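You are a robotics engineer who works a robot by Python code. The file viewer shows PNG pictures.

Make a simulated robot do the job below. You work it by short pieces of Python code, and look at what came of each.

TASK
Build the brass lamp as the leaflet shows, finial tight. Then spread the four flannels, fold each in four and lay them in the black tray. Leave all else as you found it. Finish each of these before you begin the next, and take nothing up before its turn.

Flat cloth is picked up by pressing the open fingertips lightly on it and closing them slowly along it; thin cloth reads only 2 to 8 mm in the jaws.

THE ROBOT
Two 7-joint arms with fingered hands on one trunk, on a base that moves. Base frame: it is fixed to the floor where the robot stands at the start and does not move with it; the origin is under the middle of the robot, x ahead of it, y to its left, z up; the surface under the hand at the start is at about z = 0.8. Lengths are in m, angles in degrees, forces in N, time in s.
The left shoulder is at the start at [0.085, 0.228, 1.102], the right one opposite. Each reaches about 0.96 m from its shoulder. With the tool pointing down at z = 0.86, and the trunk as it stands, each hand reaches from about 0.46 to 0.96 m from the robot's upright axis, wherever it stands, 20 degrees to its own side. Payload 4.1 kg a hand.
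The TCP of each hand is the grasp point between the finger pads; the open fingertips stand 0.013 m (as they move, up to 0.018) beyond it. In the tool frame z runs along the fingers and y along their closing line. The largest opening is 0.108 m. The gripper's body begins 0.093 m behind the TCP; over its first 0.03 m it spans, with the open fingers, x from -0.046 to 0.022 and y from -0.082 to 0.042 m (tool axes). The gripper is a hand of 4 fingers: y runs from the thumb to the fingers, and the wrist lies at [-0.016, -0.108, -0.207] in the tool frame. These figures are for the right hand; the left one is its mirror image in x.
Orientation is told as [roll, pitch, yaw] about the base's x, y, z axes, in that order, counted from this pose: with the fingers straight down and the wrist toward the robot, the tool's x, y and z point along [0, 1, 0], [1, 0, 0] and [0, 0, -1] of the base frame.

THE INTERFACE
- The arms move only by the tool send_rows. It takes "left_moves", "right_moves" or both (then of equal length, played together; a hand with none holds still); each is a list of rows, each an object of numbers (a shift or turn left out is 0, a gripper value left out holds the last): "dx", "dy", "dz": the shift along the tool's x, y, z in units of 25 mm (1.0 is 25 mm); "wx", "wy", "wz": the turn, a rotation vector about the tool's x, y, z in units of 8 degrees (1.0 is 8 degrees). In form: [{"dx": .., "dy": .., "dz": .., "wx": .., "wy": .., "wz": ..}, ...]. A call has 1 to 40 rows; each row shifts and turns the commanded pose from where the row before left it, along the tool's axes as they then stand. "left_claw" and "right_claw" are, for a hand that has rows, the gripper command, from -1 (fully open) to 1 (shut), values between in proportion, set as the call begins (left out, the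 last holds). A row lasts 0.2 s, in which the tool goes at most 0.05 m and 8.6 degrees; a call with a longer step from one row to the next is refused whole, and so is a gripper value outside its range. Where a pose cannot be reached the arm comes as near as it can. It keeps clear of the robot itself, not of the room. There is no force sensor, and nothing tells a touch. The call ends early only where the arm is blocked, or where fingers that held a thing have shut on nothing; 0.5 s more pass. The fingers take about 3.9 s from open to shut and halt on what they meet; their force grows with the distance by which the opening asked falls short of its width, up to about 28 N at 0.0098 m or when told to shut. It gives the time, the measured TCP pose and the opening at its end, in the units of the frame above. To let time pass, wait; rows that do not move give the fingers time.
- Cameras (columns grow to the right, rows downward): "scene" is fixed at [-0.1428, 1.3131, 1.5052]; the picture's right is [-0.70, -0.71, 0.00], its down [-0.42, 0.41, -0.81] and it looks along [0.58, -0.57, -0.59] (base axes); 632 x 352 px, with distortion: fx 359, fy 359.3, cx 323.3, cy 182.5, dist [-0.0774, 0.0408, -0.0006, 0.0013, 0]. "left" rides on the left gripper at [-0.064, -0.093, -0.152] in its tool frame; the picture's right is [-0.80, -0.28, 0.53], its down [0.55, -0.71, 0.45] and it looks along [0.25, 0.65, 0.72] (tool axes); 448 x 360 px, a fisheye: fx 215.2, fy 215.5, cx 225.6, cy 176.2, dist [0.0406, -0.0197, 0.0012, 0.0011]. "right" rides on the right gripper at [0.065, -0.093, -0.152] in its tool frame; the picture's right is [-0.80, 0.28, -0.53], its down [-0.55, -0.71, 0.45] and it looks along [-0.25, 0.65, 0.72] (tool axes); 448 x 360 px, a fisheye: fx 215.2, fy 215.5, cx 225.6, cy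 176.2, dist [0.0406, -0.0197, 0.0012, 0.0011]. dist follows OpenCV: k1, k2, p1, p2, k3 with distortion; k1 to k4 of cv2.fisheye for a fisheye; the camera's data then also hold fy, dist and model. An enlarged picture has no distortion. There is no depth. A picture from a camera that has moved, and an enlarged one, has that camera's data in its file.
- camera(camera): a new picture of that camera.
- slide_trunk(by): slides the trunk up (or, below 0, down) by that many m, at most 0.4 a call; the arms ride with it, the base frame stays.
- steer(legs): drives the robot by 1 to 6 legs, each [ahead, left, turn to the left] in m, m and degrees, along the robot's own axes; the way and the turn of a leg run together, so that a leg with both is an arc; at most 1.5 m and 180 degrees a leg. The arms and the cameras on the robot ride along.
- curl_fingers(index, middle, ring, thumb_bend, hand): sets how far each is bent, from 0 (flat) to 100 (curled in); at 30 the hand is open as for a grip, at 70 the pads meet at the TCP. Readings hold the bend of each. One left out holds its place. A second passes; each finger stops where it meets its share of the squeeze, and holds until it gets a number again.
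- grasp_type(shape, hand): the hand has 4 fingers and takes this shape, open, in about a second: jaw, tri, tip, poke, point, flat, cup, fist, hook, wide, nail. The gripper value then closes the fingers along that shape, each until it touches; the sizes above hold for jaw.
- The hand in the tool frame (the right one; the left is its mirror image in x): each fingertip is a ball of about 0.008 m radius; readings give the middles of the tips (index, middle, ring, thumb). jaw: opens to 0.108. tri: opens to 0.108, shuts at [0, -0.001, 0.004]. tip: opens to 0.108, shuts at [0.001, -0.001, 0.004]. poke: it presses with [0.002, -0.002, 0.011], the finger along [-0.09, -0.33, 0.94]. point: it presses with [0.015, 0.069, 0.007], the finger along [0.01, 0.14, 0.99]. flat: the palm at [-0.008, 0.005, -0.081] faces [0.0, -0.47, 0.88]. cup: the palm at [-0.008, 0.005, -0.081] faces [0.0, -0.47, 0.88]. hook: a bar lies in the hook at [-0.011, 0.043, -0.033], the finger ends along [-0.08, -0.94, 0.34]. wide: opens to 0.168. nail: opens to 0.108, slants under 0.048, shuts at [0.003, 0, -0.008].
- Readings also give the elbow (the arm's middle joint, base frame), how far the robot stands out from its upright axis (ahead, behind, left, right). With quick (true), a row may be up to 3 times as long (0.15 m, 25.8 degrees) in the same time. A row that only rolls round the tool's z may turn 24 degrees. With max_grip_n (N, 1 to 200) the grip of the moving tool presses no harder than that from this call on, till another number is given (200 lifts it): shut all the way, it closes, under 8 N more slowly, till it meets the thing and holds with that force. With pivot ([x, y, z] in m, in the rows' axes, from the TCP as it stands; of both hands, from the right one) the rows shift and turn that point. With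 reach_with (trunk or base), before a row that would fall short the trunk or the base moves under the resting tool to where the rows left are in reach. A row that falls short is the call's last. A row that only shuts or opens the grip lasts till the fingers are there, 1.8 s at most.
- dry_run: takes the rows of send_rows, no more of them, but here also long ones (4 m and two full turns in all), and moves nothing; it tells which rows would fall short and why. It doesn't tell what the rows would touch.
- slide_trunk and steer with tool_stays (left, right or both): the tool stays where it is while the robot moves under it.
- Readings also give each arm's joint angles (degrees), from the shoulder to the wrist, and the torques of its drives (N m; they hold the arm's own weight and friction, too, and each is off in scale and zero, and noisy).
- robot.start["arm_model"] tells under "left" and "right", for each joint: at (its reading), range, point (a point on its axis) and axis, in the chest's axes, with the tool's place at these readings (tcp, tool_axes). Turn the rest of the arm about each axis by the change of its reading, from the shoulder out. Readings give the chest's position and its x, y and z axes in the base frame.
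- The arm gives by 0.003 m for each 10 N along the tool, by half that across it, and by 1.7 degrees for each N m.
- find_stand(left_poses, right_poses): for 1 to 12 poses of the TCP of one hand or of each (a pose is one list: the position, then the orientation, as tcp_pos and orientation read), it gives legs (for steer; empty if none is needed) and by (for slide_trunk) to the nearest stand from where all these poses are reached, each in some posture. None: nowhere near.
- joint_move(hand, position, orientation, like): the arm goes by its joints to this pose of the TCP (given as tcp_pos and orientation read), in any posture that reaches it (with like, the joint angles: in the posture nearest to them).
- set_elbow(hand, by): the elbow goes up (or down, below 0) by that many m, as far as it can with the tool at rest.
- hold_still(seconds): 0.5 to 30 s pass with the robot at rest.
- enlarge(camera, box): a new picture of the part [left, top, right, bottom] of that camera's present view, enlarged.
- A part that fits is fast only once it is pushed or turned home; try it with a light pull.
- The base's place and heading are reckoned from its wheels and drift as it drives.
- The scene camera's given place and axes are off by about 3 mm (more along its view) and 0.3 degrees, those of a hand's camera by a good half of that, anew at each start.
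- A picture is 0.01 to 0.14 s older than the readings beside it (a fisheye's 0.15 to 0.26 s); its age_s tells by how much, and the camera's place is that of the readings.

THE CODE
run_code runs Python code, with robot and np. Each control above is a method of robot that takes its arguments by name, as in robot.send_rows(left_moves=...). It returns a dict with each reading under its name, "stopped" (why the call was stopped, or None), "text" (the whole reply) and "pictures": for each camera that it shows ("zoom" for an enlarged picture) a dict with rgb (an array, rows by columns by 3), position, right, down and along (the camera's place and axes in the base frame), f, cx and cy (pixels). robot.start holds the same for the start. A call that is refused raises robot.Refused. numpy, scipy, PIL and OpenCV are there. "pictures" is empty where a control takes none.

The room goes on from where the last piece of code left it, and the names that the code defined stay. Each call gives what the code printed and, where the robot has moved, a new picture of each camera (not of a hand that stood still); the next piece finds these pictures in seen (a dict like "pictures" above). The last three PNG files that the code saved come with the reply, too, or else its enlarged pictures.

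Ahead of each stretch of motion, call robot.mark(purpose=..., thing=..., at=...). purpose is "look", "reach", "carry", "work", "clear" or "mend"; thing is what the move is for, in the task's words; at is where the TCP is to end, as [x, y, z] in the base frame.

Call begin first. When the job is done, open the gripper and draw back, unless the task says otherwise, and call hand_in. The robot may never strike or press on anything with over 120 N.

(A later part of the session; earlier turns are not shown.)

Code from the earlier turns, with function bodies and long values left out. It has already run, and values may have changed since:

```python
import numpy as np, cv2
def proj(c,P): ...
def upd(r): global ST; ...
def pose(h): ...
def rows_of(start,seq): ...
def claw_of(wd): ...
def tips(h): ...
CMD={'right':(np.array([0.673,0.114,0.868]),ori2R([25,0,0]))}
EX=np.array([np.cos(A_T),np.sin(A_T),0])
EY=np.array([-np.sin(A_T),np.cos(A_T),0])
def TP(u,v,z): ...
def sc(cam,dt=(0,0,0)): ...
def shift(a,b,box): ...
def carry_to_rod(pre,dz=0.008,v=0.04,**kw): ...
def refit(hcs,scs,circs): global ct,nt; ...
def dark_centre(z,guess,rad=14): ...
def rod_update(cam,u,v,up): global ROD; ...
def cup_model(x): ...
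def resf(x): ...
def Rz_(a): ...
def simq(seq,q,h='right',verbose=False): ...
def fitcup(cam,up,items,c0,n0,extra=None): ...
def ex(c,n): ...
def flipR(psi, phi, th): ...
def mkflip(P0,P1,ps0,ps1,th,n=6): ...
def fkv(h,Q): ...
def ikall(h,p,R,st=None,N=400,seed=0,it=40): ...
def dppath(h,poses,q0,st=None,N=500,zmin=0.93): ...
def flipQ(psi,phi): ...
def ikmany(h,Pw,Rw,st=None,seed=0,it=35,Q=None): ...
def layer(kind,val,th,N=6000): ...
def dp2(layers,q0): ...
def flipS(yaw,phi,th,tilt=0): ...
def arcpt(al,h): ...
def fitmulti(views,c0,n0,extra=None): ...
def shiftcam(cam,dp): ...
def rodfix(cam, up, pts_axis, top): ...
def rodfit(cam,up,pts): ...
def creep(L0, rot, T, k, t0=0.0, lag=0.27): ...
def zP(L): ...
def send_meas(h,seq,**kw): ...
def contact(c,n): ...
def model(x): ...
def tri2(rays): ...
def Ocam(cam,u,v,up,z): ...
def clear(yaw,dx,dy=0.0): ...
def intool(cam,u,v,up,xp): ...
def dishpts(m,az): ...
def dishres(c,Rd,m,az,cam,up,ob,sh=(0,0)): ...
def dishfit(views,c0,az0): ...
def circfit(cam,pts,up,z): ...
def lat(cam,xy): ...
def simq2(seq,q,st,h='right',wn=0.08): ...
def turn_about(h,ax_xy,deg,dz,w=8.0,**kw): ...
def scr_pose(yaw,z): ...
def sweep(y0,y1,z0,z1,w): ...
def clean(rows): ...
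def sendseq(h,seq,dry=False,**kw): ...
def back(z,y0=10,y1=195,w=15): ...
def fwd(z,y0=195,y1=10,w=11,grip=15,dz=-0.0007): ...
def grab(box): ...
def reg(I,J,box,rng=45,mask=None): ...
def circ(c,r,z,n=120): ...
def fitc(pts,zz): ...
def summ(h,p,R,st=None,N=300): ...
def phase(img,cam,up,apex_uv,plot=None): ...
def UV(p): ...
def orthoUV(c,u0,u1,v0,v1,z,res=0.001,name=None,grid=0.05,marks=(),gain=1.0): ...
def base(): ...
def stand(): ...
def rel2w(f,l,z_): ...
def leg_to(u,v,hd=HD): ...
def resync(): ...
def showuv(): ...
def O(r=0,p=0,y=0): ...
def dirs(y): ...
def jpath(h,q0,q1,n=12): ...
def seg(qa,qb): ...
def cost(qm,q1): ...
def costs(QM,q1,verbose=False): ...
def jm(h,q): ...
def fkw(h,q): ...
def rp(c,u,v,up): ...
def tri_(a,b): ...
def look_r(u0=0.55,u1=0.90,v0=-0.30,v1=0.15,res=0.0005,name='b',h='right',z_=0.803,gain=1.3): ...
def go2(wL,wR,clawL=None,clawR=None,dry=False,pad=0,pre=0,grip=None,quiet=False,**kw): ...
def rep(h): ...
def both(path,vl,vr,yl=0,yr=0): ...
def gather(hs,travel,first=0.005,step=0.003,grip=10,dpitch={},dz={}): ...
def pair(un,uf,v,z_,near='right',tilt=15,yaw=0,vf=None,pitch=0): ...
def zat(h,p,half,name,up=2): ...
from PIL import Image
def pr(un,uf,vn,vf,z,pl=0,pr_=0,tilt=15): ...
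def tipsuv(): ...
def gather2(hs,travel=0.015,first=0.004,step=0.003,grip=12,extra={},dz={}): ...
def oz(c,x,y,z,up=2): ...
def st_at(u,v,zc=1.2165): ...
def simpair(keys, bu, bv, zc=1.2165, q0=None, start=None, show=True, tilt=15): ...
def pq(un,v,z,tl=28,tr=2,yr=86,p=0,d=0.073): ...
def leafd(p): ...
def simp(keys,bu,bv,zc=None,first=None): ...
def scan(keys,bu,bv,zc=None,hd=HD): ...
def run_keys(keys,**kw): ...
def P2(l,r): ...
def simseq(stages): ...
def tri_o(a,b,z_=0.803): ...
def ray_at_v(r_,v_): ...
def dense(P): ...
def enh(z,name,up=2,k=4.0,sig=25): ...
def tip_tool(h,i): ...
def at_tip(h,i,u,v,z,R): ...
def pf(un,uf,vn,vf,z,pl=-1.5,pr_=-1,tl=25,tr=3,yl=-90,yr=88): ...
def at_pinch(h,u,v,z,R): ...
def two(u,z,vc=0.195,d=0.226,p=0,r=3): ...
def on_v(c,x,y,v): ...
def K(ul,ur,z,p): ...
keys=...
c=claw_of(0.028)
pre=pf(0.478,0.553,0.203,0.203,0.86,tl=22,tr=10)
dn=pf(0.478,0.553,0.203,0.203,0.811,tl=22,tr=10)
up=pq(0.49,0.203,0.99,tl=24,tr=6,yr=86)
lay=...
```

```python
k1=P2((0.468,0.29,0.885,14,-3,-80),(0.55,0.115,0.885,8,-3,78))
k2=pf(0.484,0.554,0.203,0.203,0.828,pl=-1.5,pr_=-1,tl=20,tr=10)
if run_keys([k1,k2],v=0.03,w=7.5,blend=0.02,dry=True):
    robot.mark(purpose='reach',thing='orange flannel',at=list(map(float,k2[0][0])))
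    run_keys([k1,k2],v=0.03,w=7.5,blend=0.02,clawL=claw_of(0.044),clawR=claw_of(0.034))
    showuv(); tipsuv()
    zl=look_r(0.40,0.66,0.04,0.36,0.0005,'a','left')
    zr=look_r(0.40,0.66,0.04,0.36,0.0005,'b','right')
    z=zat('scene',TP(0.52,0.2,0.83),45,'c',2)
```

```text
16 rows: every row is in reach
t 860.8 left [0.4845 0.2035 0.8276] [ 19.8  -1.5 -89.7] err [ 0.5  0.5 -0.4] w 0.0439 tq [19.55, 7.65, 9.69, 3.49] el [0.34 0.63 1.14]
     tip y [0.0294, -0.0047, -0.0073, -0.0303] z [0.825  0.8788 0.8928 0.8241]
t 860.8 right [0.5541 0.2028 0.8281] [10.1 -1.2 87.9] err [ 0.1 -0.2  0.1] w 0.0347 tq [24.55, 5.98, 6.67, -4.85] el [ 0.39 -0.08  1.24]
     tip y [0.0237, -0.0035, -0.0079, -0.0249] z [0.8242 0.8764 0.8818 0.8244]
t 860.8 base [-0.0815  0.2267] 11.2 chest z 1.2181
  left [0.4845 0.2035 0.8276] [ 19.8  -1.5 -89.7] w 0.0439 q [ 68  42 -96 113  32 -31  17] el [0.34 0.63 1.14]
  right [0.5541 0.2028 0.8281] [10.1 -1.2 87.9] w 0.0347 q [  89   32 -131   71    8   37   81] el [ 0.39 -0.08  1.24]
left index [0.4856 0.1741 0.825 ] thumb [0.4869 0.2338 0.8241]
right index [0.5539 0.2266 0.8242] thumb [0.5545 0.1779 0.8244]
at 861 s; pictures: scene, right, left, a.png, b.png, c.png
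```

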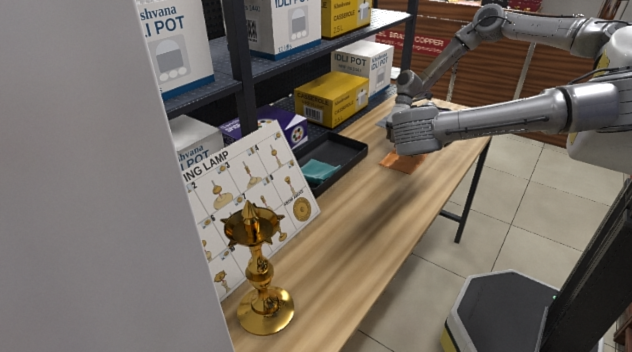

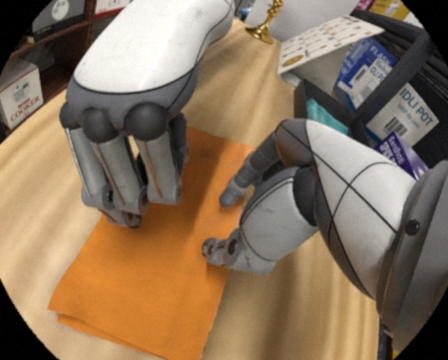

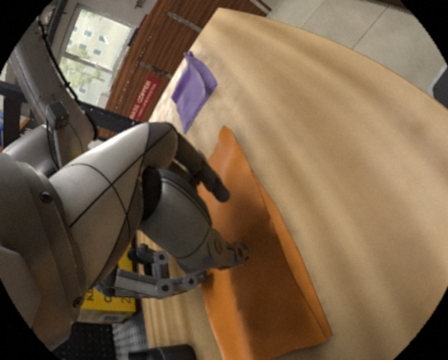

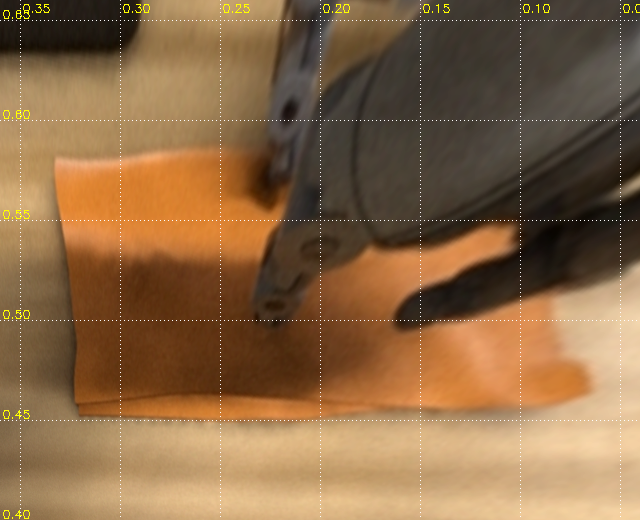

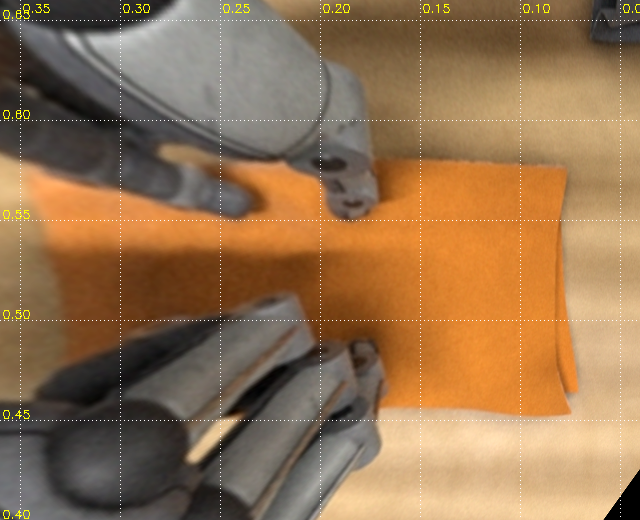

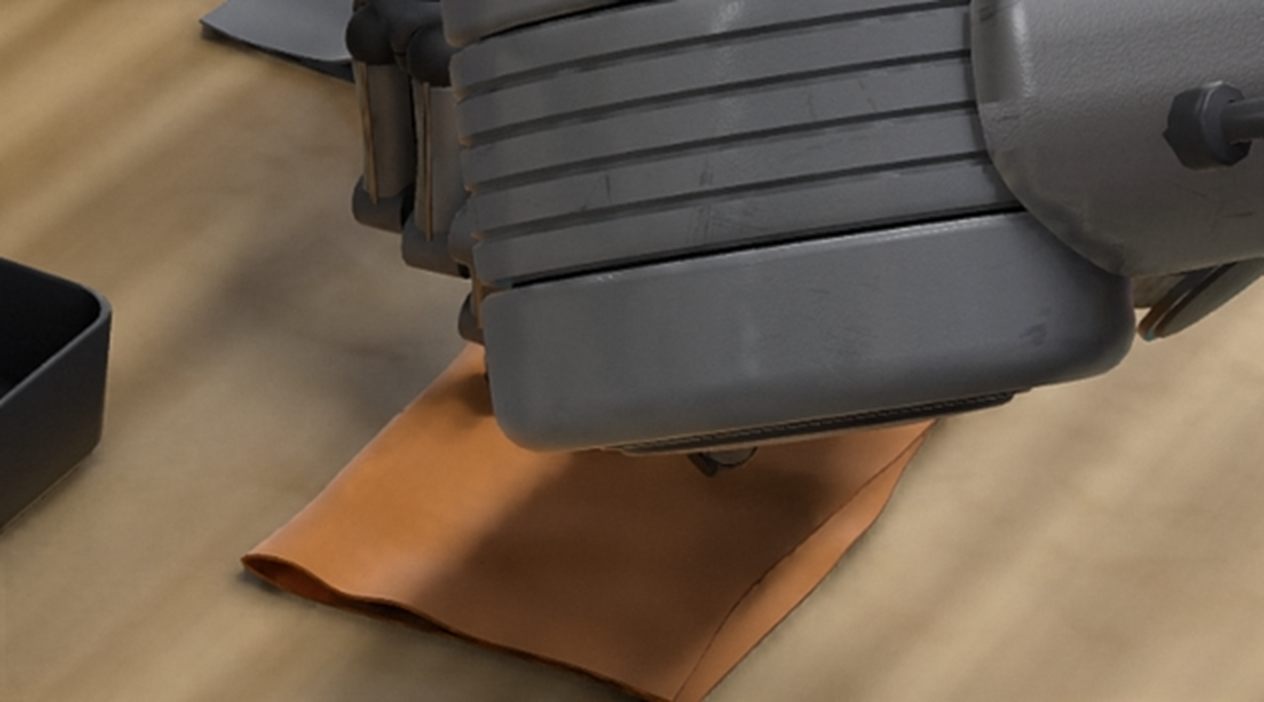

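```python
dn=pf(0.484,0.554,0.203,0.203,0.811,tl=20,tr=10)
up=pq(0.49,0.203,0.99,tl=24,tr=6,yr=86,d=0.068)
lay=[pq(0.688,0.45,0.975,tl=27,tr=1,yr=84,d=0.068),pq(0.688,0.445,0.925,tl=27,tr=1,yr=84,d=0.068),pq(0.688,0.325,0.835,tl=27,tr=1,yr=84,d=0.068)]
simseq([(-0.0815,0.2267,[dn,up]),(0.085,0.30,lay)])
print([ (j['range']) for j in robot.start['arm_model']['right']['joints']] if 'joints' in robot.start['arm_model']['right'] else robot.start['arm_model']['right'])
```

```text
base -0.0815 0.2267
   left [0.484 0.203 0.811] e 0.000 m 33 q [ 65.  41. -95. 111.  32. -30.  15.] el [0.34 0.63 1.12] wr [0.43 0.32 1.01]
   left [0.49  0.203 0.99 ] e 0.000 m 19 q [ 78.  49. -83. 125.  51. -45.  10.] el [0.35 0.64 1.22] wr [0.42 0.31 1.19]
   right [0.554 0.203 0.811] e 0.000 m 20 q [  85.   30. -127.   66.    2.   39.   84.] el [ 0.39 -0.08  1.21] wr [0.6  0.09 1.01]
   right [0.558 0.203 0.99 ] e 0.000 m 23 q [  93.   44. -107.   76.  -30.   46.  115.] el [ 0.37 -0.14  1.29] wr [0.59 0.09 1.19]
base 0.085 0.3
   left [0.688 0.45  0.975] e 0.000 m 16 q [ 69.  71. -80. 127.  65. -32. -17.] el [0.42 0.83 1.24] wr [0.61 0.56 1.17]
   left [0.688 0.445 0.925] e 0.000 m 17 q [ 61.  67. -78. 124.  57. -32. -17.] el [0.42 0.83 1.19] wr [0.61 0.55 1.12]
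   left [0.688 0.325 0.835] e 0.000 m 20 q [ 51.  44. -75. 113.  39. -41.  -9.] el [0.46 0.74 1.06] wr [0.61 0.43 1.03]
   right [0.756 0.45  0.975] e 0.000 m 42 q [  93.   20. -102.   54.  -37.   44.  126.] el [0.56 0.08 1.25] wr [0.76 0.34 1.18]
   right [0.756 0.445 0.925] e 0.000 m 41 q [  88.   18. -100.   52.  -40.   42.  124.] el [0.56 0.08 1.21] wr [0.76 0.34 1.13]
   right [0.756 0.325 0.835] e 0.000 m 42 q [ 75.  29. -94.  58. -48.  41. 115.] el [ 0.55 -0.01  1.15] wr [0.76 0.22 1.04]
{'at': [97.23, 23.85, -62.77, 80.51, -119.11, 92.3, -106.78], 'range': [[-66.0, 170.0], [-23.0, 147.0], [-147.0, 147.0], [2.0, 144.0], [-164.0, 164.0], [-115.0, 115.0], [-172.0, 172.0]], 'point': [[0.0667, -0.1683, 0.0001], [0.0882, -0.2347, 0.0234], [0.2013, -0.2432, 0.0414], [0.4666, -0.2322, 0.0893], [0.5188, -0.1386, 0.1155], [0.5154, 0.0949, 0.125], [0.5488, 0.095, 0.0813]], 'axis': [[-0.0009, -0.9561, 0.2932], [0.1289, -0.2908, -0.9481], [0.9849, -0.0742, 0.1567], [-0.1676, -0.1778, 0.9697], [0.2058, 0.9556, 0.2108], [-0.7608, 0.2917, -0.5797], [0.6067, 0.0028, -0.7949]], 'slides': [False, False, False, False, False, False, False], 'tcp': [0.6249, 0.1119, -0.0812], 'tool_axes': [[0.0008, 1.0, 0.0041], [1.0, -0.0008, 0.0061], [0.0061, 0.0041, -1.0]]}
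at 861 s; pictures: none, as the robot has not moved
```

```python
def gather3(travel={'left':0.0195,'right':0.015},first=0.004,step=0.003,grip=20,extra={},dz={}):
    hs=list(travel); n=int(np.ceil((max(travel.values())-first)/step))+1; rows={}
    for h in hs:
        p,R=CMD[h]; d=-R[:,1].copy(); d[2]=0; d/=np.linalg.norm(d)
        e=np.array(extra.get(h,[0,0,0]),float); e=e[0]*np.r_[EX[:2],0]+e[1]*np.r_[EY[:2],0]+np.array([0,0,e[2]])
        seq=[(p+d*min(travel[h],first+step*i)+e*((i+1)/n)**2+[0,0,dz.get(h,0)],R) for i in range(n)]
        rows[h]=rows_of(CMD[h],seq); CMD[h]=seq[-1]
    a={h+'_moves':rows[h] for h in hs}; a.update({h+'_claw':1 for h in hs})
    r=upd(robot.send_rows(max_grip_n=grip,**a))
    for h in hs:
        if r['stopped']: CMD[h]=pose(h)
        rep(h)
kd=(pf(0.484,0.554,0.203,0.203,0.8105,pl=-2,tl=20,tr=10)[0],pf(0.484,0.554,0.203,0.203,0.8112,tl=20,tr=10)[1])
robot.mark(purpose='reach',thing='orange flannel',at=list(map(float,kd[0][0])))
run_keys([kd],v=0.008)
tipsuv()
```

```text
t 861.7 left [0.4844 0.2031 0.8133] [ 20.1  -1.9 -89.7] err [0.4 0.1 2.8] w 0.0445 tq [16.23, 5.79, 6.91, 2.93] el [0.34 0.63 1.12]
     tip y [0.0294, -0.0047, -0.0073, -0.0306] z [0.8109 0.8644 0.8784 0.8105]
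t 861.7 right [0.5546 0.2034 0.8144] [10.  -1.2 87.9] err [0.6 0.4 3.2] w 0.0354 tq [20.84, 4.51, 4.8, -3.87] el [ 0.39 -0.08  1.23]
     tip y [0.0236, -0.0035, -0.0079, -0.0249] z [0.8108 0.8627 0.8682 0.8107]
left index [0.4855 0.1736 0.8109] thumb [0.488  0.2336 0.8105]
right index [0.5535 0.2271 0.8108] thumb [0.5549 0.1785 0.8107]
at 862 s; pictures: scene, right, left
```

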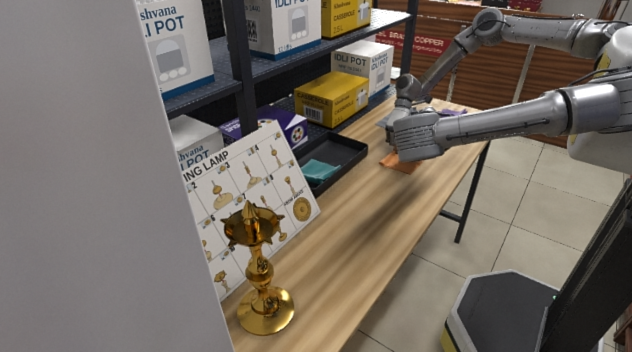

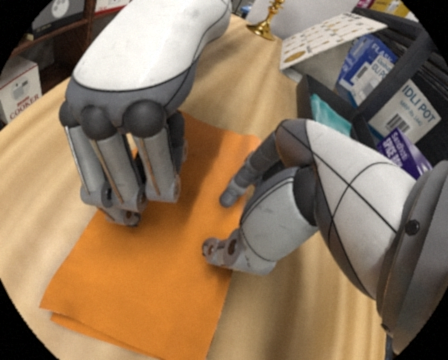

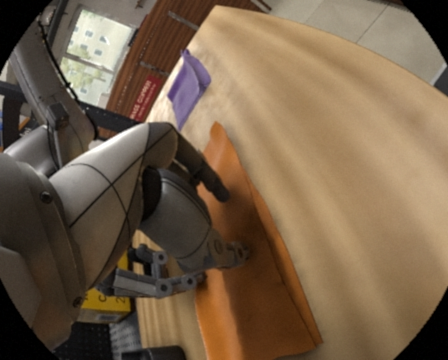

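```python
robot.mark(purpose='work',thing='orange flannel',at=list(map(float,TP(0.488,0.222,0.811))))
gather3(extra={'left':[0.004,0,0],'right':[-0.004,0,0]},grip=20)
tipsuv()
zl=zat('left',TP(0.49,0.21,0.812),55,'a',2); zr=zat('right',TP(0.52,0.195,0.812),75,'b',2)
```

```text
t 863.7 left [0.4876 0.2223 0.8145] [ 20.2  -1.9 -89.8] err [-0.4 -0.2  4. ] w 0.0021 tq [16.03, 7.53, 5.38, 2.06] el [0.33 0.64 1.13]
     tip y [0.0101, -0.0047, -0.0073, -0.0119] z [0.8096 0.8656 0.8796 0.8103]
t 863.7 right [0.5496 0.1883 0.8147] [10.  -1.2 87.9] err [0.1 0.3 3.5] w 0.0038 tq [22.16, 4.59, 4.87, -4.12] el [ 0.39 -0.09  1.23]
     tip y [0.0144, -0.0035, -0.0079, -0.0091] z [0.8119 0.863  0.8685 0.81  ]
left index [0.4885 0.212  0.8096] thumb [0.4893 0.2341 0.8103]
right index [0.549  0.2028 0.8119] thumb [0.5476 0.1793 0.81  ]
at 865 s; pictures: scene, right, left, a.png, b.png
```

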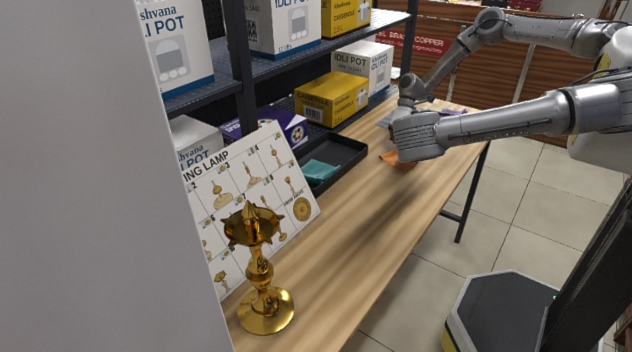

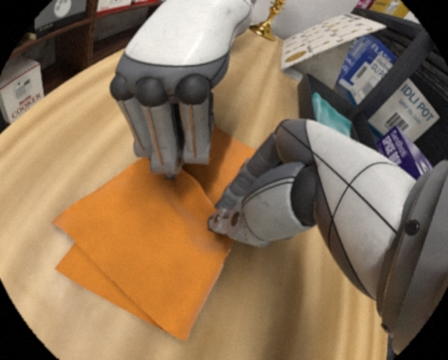

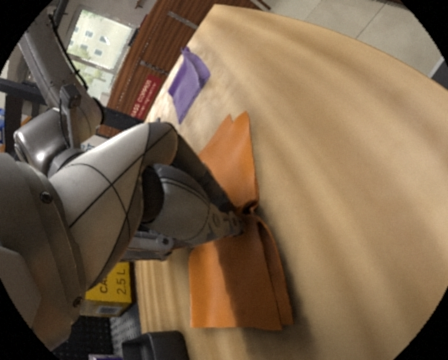

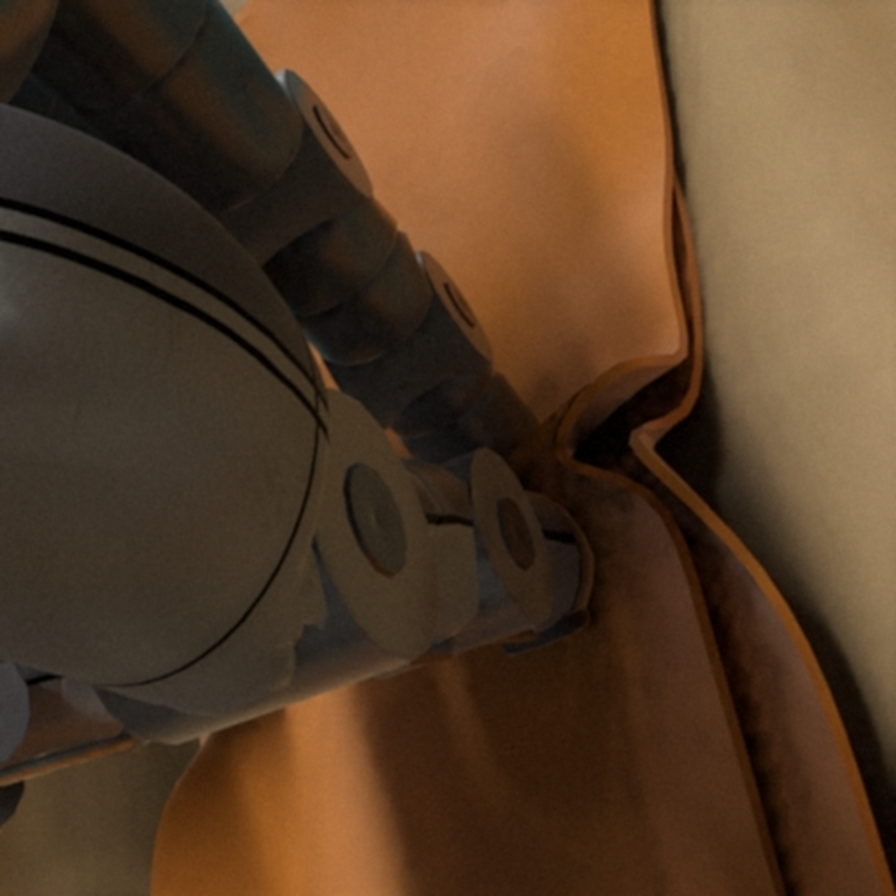

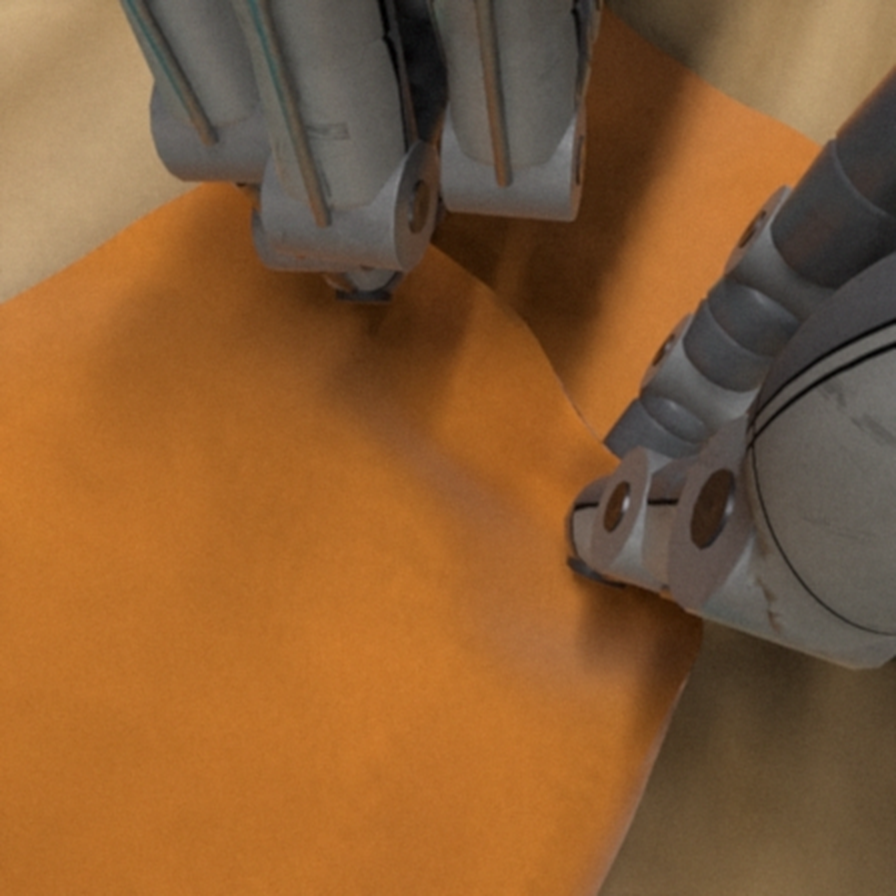

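```python
k1=pf(0.489,0.551,0.219,0.192,0.835,pl=-2,tl=20,tr=10)
k2=pf(0.488,0.555,0.208,0.202,0.875,pl=-1,pr_=0,tl=21,tr=8,yr=87)
robot.mark(purpose='work',thing='orange flannel',at=list(map(float,k2[0][0])))
run_keys([k1,k2],v=0.012,blend=0.01)
zl=zat('left',TP(0.48,0.205,0.85),85,'a',2); zr=zat('right',TP(0.52,0.195,0.85),110,'b',2)
z=zat('scene',TP(0.52,0.2,0.83),45,'c',2)
```

```text
t 867.0 left [0.4893 0.2085 0.8749] [ 21.1  -1.1 -89.8] err [ 1.3  0.5 -0.1] w 0.0 tq [19.64, 7.01, 9.95, 3.1] el [0.35 0.64 1.18]
     tip y [0.0088, -0.0028, -0.0043, -0.0069] z [0.8709 0.9375 0.9504 0.871 ]
t 867.0 right [0.5554 0.2021 0.8751] [ 8.1 -0.2 86.9] err [0.4 0.1 0.1] w 0.001 tq [25.16, 6.49, 7.27, -5.23] el [ 0.39 -0.09  1.28]
     tip y [0.0121, -0.0033, -0.0039, -0.0031] z [0.8721 0.9357 0.9413 0.8729]
at 867 s; pictures: scene, right, left, a.png, b.png, c.png
```

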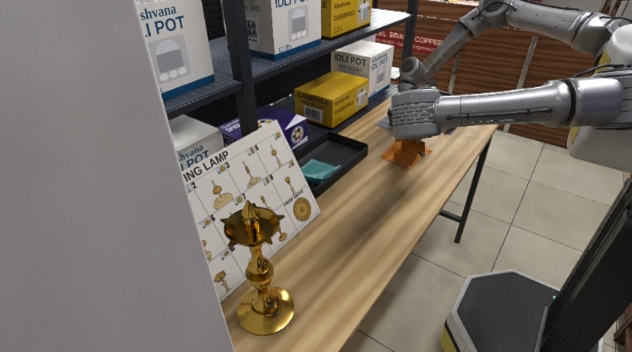

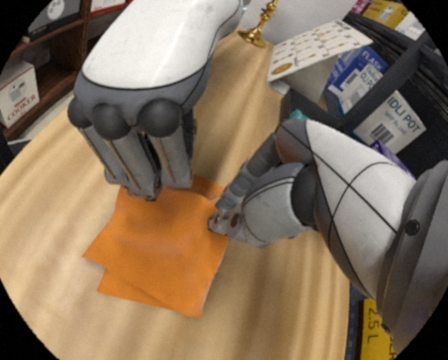

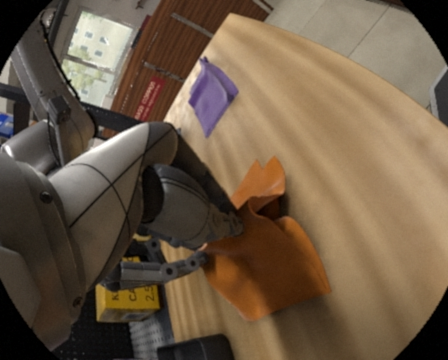

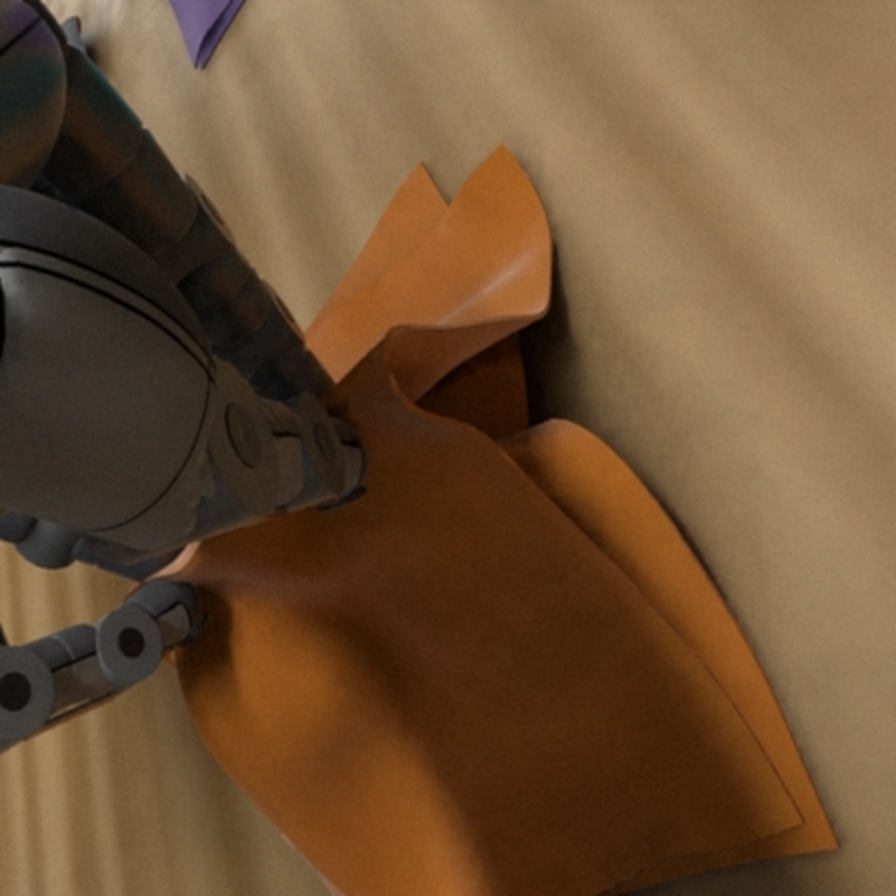

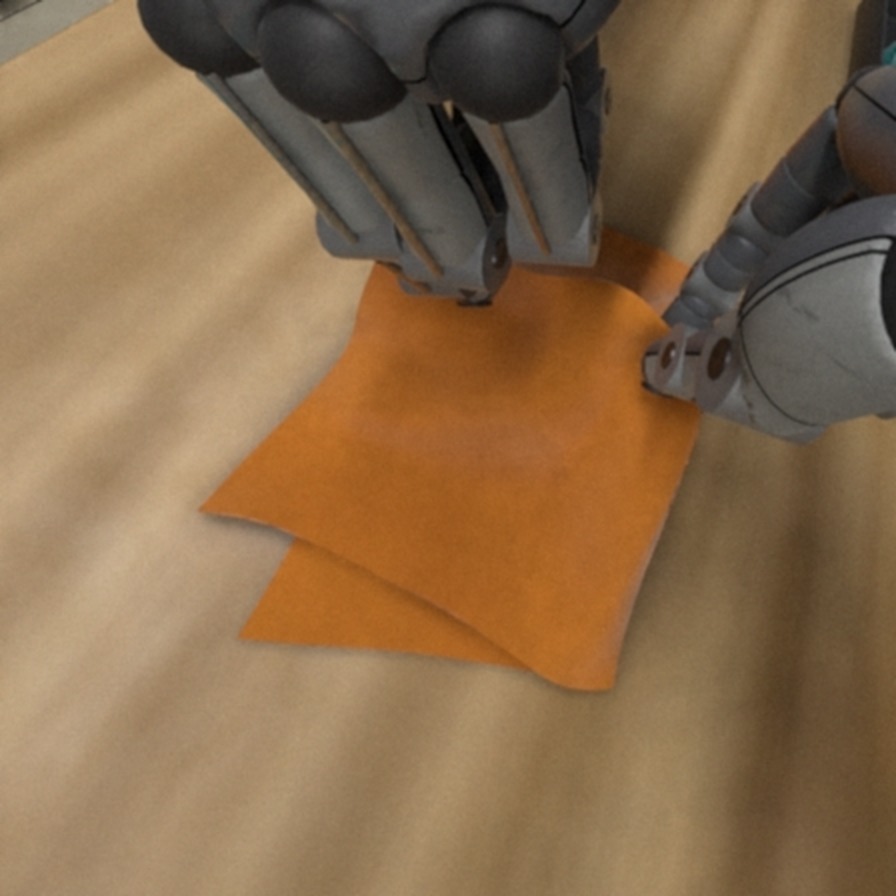

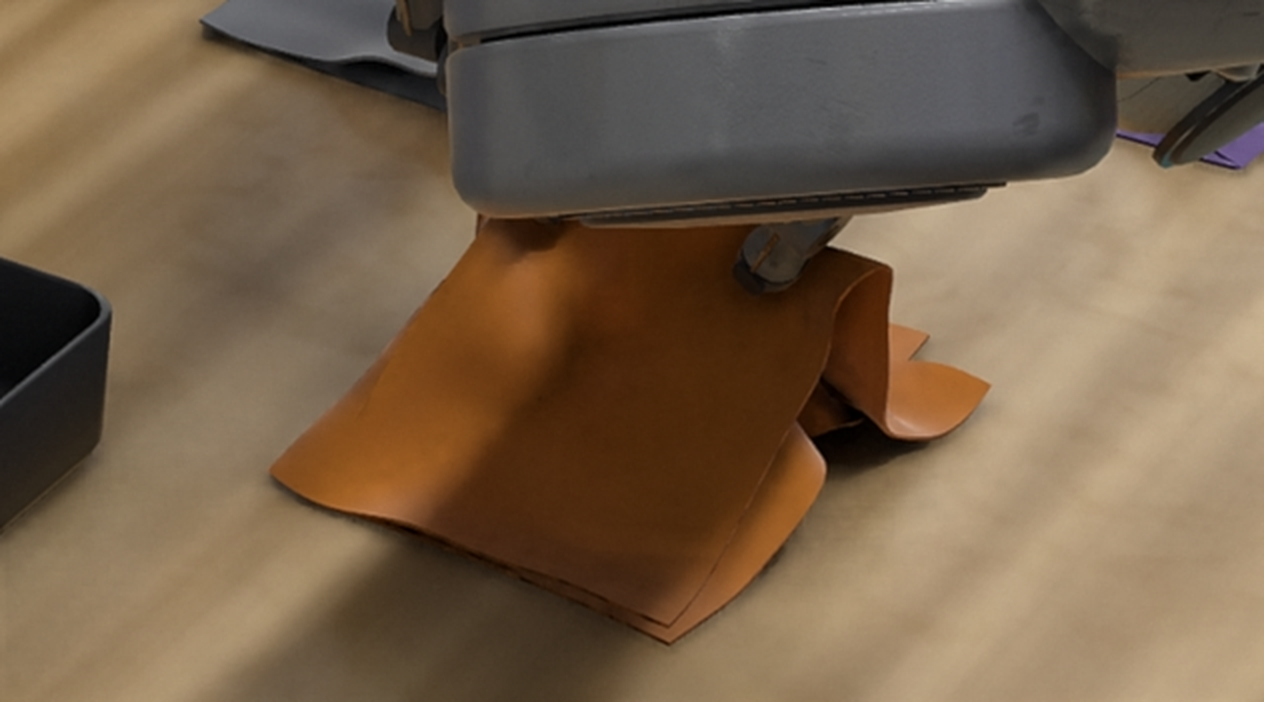

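```python
zl=zat('left',TP(0.475,0.205,0.845),45,None,2)
Image.fromarray((255*(zl['rgb']/255.)**0.55).astype(np.uint8)).resize((896,896),Image.LANCZOS).save('a.png')
z=zat('scene',TP(0.49,0.2,0.835),28,None,2)
Image.fromarray((255*(z['rgb']/255.)**0.6).astype(np.uint8)).resize((z['rgb'].shape[1]*2,z['rgb'].shape[0]*2),Image.LANCZOS).save('c.png')
zc=sc(z,dt=tuple(TP(0.005,0.004,0.004)))
print([np.round(proj(zc,[p])[0]*2) for p in tips('left')])
```

```text
[array([706., 195.]), array([ 824., -110.]), array([ 748., -203.]), array([668., 233.])]
at 867 s; pictures: a.png, c.png
```

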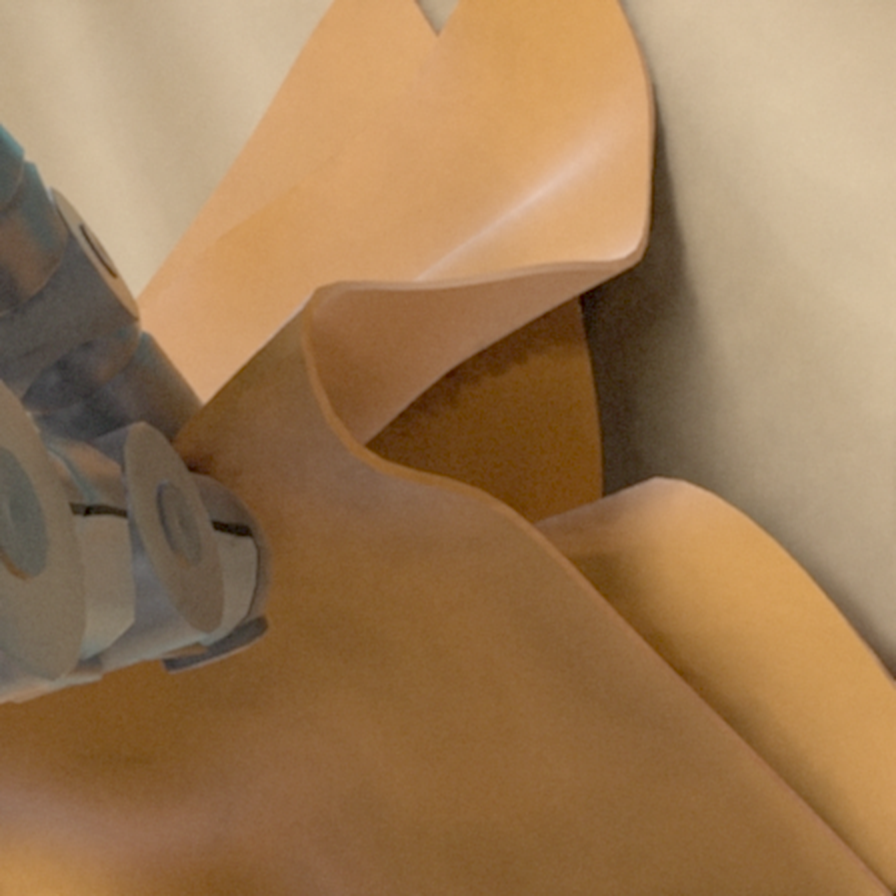

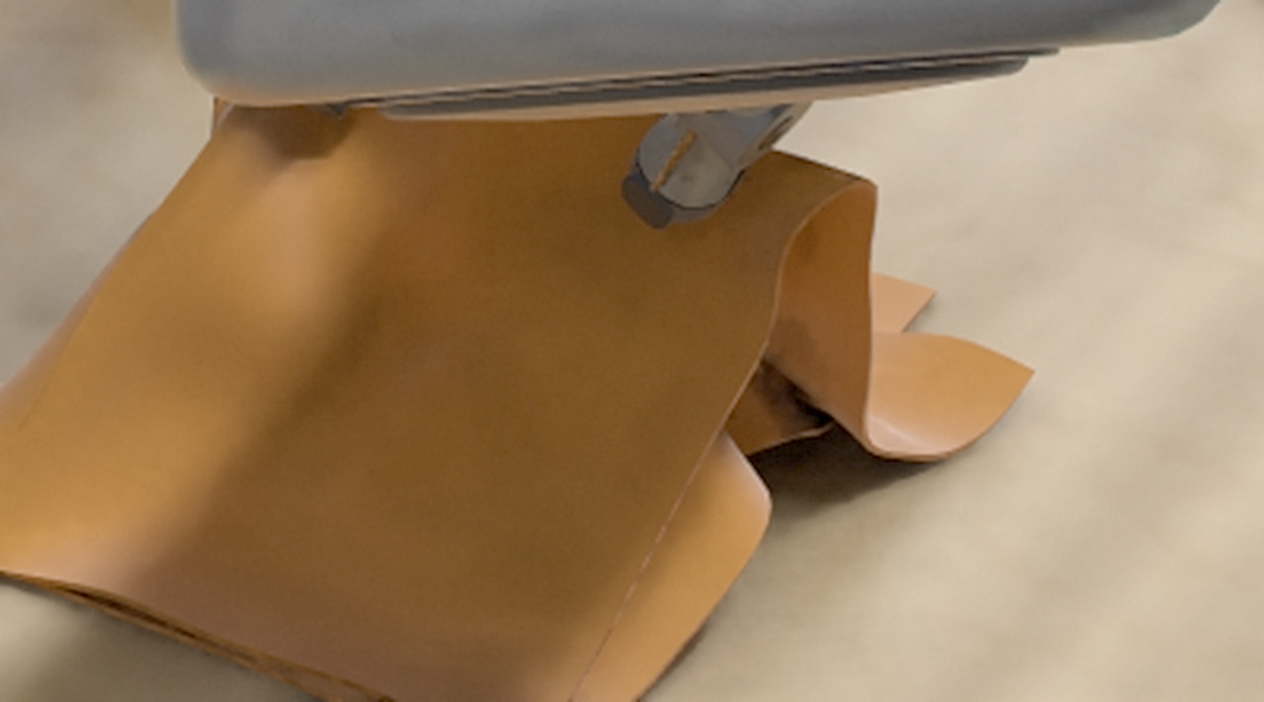

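```python
print('pleat apex',tri_(rp(zl,665,478,2),rp(zc,768,500,2)))
print('outer apex',tri_(rp(zl,322,288,2),rp(zc,868,183,2)))
print('outer -v knee',tri_(rp(zl,642,255,2),rp(zc,872,452,2)))
print('inner -v edge',tri_(rp(zl,598,400,2),rp(zc,800,438,2)))
k=(pf(0.487,0.555,0.216,0.202,0.840,pl=-1,pr_=0,tl=21,tr=8,yr=87)[0],pf(0.487,0.555,0.216,0.202,0.848,pl=-1,pr_=0,tl=21,tr=8,yr=87)[1])
robot.mark(purpose='mend',thing='orange flannel',at=list(map(float,k[0][0])))
run_keys([k],v=0.01)
def gam(z,name,g=0.6): Image.fromarray((255*(z['rgb']/255.)**g).astype(np.uint8)).resize((z['rgb'].shape[1]*2,z['rgb'].shape[0]*2),Image.LANCZOS).save(name+'.png')
zl=zat('left',TP(0.475,0.21,0.825),70,None,2); gam(zl,'a')
zr=zat('right',TP(0.51,0.18,0.82),110,'b',2)
z=zat('scene',TP(0.50,0.21,0.815),36,None,2); gam(z,'c'); zc=sc(z,dt=tuple(TP(0.005,0.004,0.004)))
```

```text
pleat apex (array([0.4633, 0.2176, 0.8294]), np.float64(0.4))
outer apex (array([0.4542, 0.2158, 0.8881]), np.float64(4.6))
outer -v knee (array([0.4524, 0.1995, 0.8332]), np.float64(1.3))
inner -v edge (array([0.4612, 0.2117, 0.8388]), np.float64(1.1))
t 868.5 left [0.4875 0.2168 0.84  ] [ 21.1  -1.2 -89.8] err [0.5 0.8 0. ] w 0.0 tq [20.45, 7.46, 9.79, 3.35] el [0.34 0.64 1.15]
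     tip y [0.0088, -0.0028, -0.0043, -0.0069] z [0.836  0.9026 0.9155 0.8361]
t 868.5 right [0.5555 0.2025 0.8482] [ 8.1 -0.2 86.9] err [0.5 0.5 0.2] w 0.001 tq [24.16, 6.0, 6.83, -4.83] el [ 0.39 -0.09  1.26]
     tip y [0.0121, -0.0033, -0.0039, -0.0031] z [0.8452 0.9088 0.9144 0.846 ]
at 868 s; pictures: scene, right, left, a.png, b.png, c.png
```

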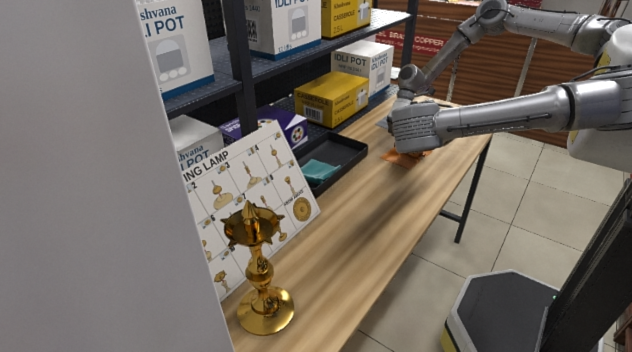

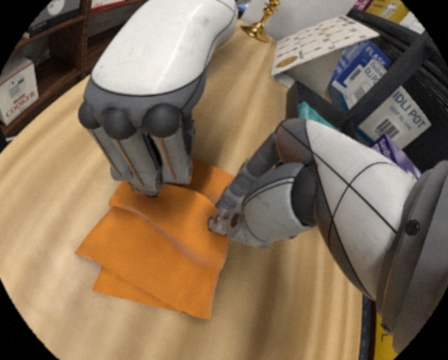

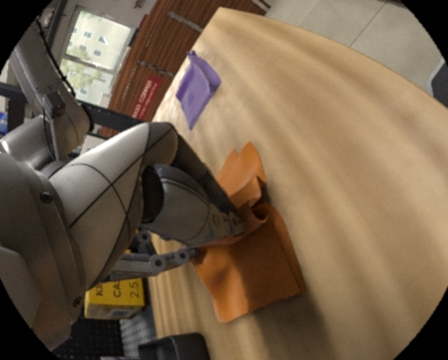

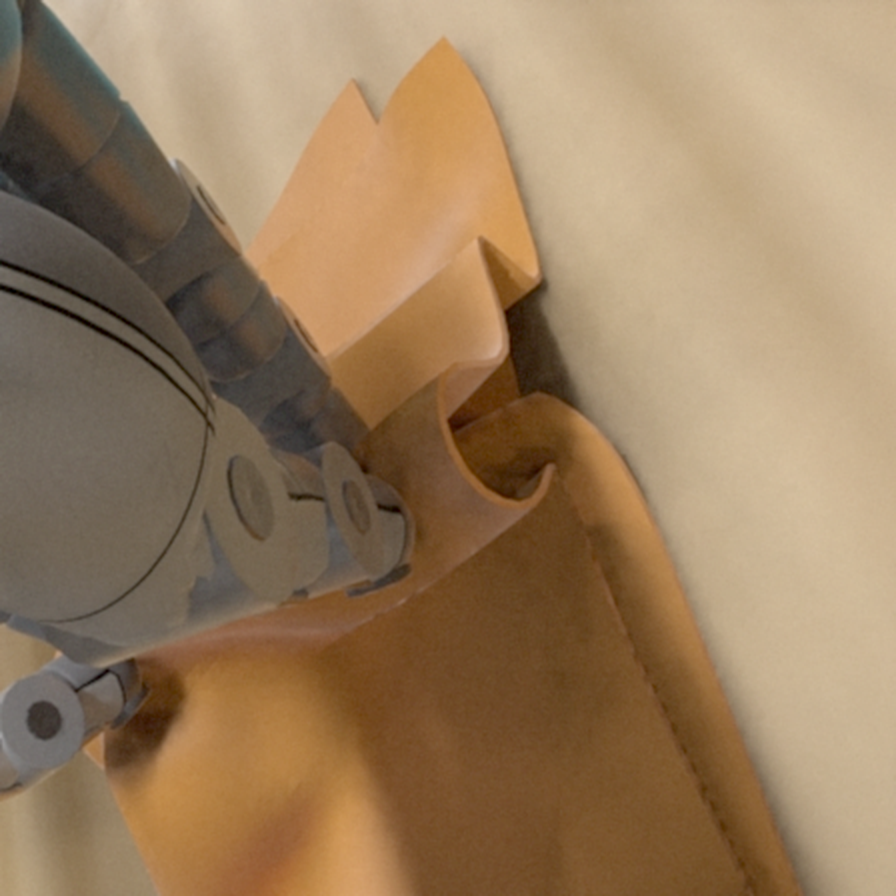

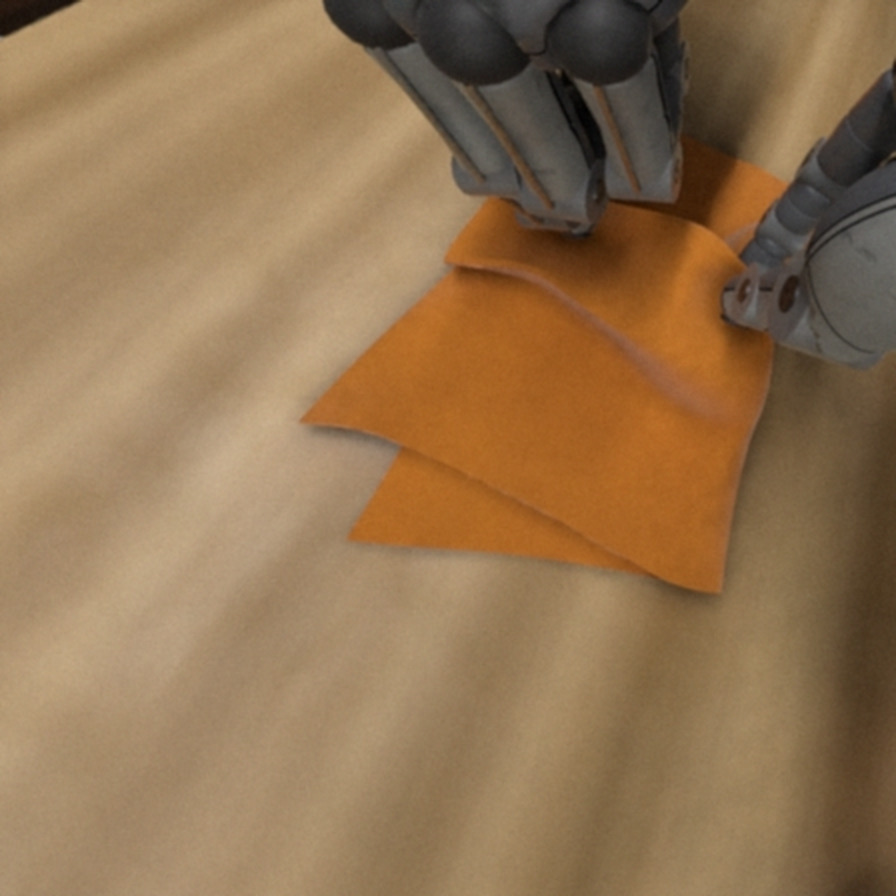

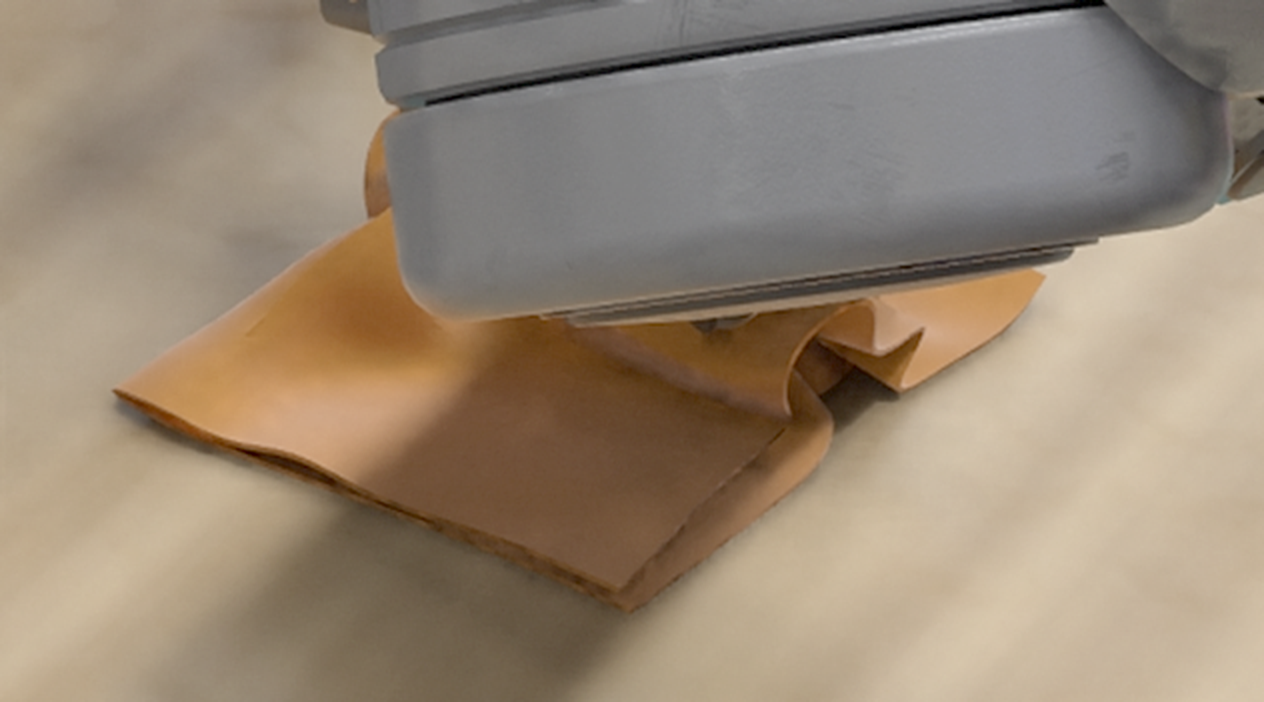

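```python
robot.mark(purpose='mend',thing='orange flannel',at=list(map(float,TP(0.48,0.15,0.89))))
k0=(pf(0.487,0.555,0.212,0.198,0.843,pl=-1,pr_=0,tl=21,tr=8,yr=87)[0],pf(0.487,0.555,0.212,0.198,0.848,pl=-1,pr_=0,tl=21,tr=8,yr=87)[1])
c=claw_of(0.034)
run_keys([k0],v=0.0015,clawL=c,clawR=c,quiet=True)
k1=pf(0.485,0.558,0.205,0.19,0.882,pl=0,pr_=0,tl=21,tr=6,yr=87)
k2=pf(0.478,0.565,0.16,0.12,0.888,pl=2,pr_=-1,tl=20,tr=3,yr=88)
run_keys([k1,k2],v=0.025,blend=0.015)
showuv()
zl=look_r(0.40,0.66,0.04,0.36,0.0005,'a','left')
zr=look_r(0.40,0.66,0.04,0.36,0.0005,'b','right')
z=zat('scene',TP(0.52,0.2,0.81),45,'c',2)
```

```text
t 872.9 left [0.4784 0.16   0.8875] [ 19.7   2.1 -89.8] err [ 0.4  0.  -0.5] w 0.0355 tq [21.88, 6.68, 10.16, 2.32] el [0.37 0.59 1.19]
     tip y [0.0251, -0.0046, -0.0083, -0.0259] z [0.8824 0.9382 0.9534 0.886 ]
t 872.9 right [0.5643 0.1203 0.8877] [ 3.1 -1.1 87.9] err [-0.7  0.3 -0.3] w 0.0371 tq [24.31, 6.28, 7.44, -4.08] el [ 0.36 -0.16  1.29]
     tip y [0.0248, -0.0041, -0.008, -0.0259] z [0.8843 0.9381 0.9463 0.8843]
t 872.9 base [-0.0815  0.2267] 11.2 chest z 1.2218
  left [0.4784 0.16   0.8875] [ 19.7   2.1 -89.8] w 0.0355 q [ 77  38 -96 116  40 -39  20] el [0.37 0.59 1.19]
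  right [0.5643 0.1203 0.8877] [ 3.1 -1.1 87.9] w 0.0371 q [  94   46 -130   81    1   34   78] el [ 0.36 -0.16  1.29]
at 873 s; pictures: scene, right, left, a.png, b.png, c.png
```

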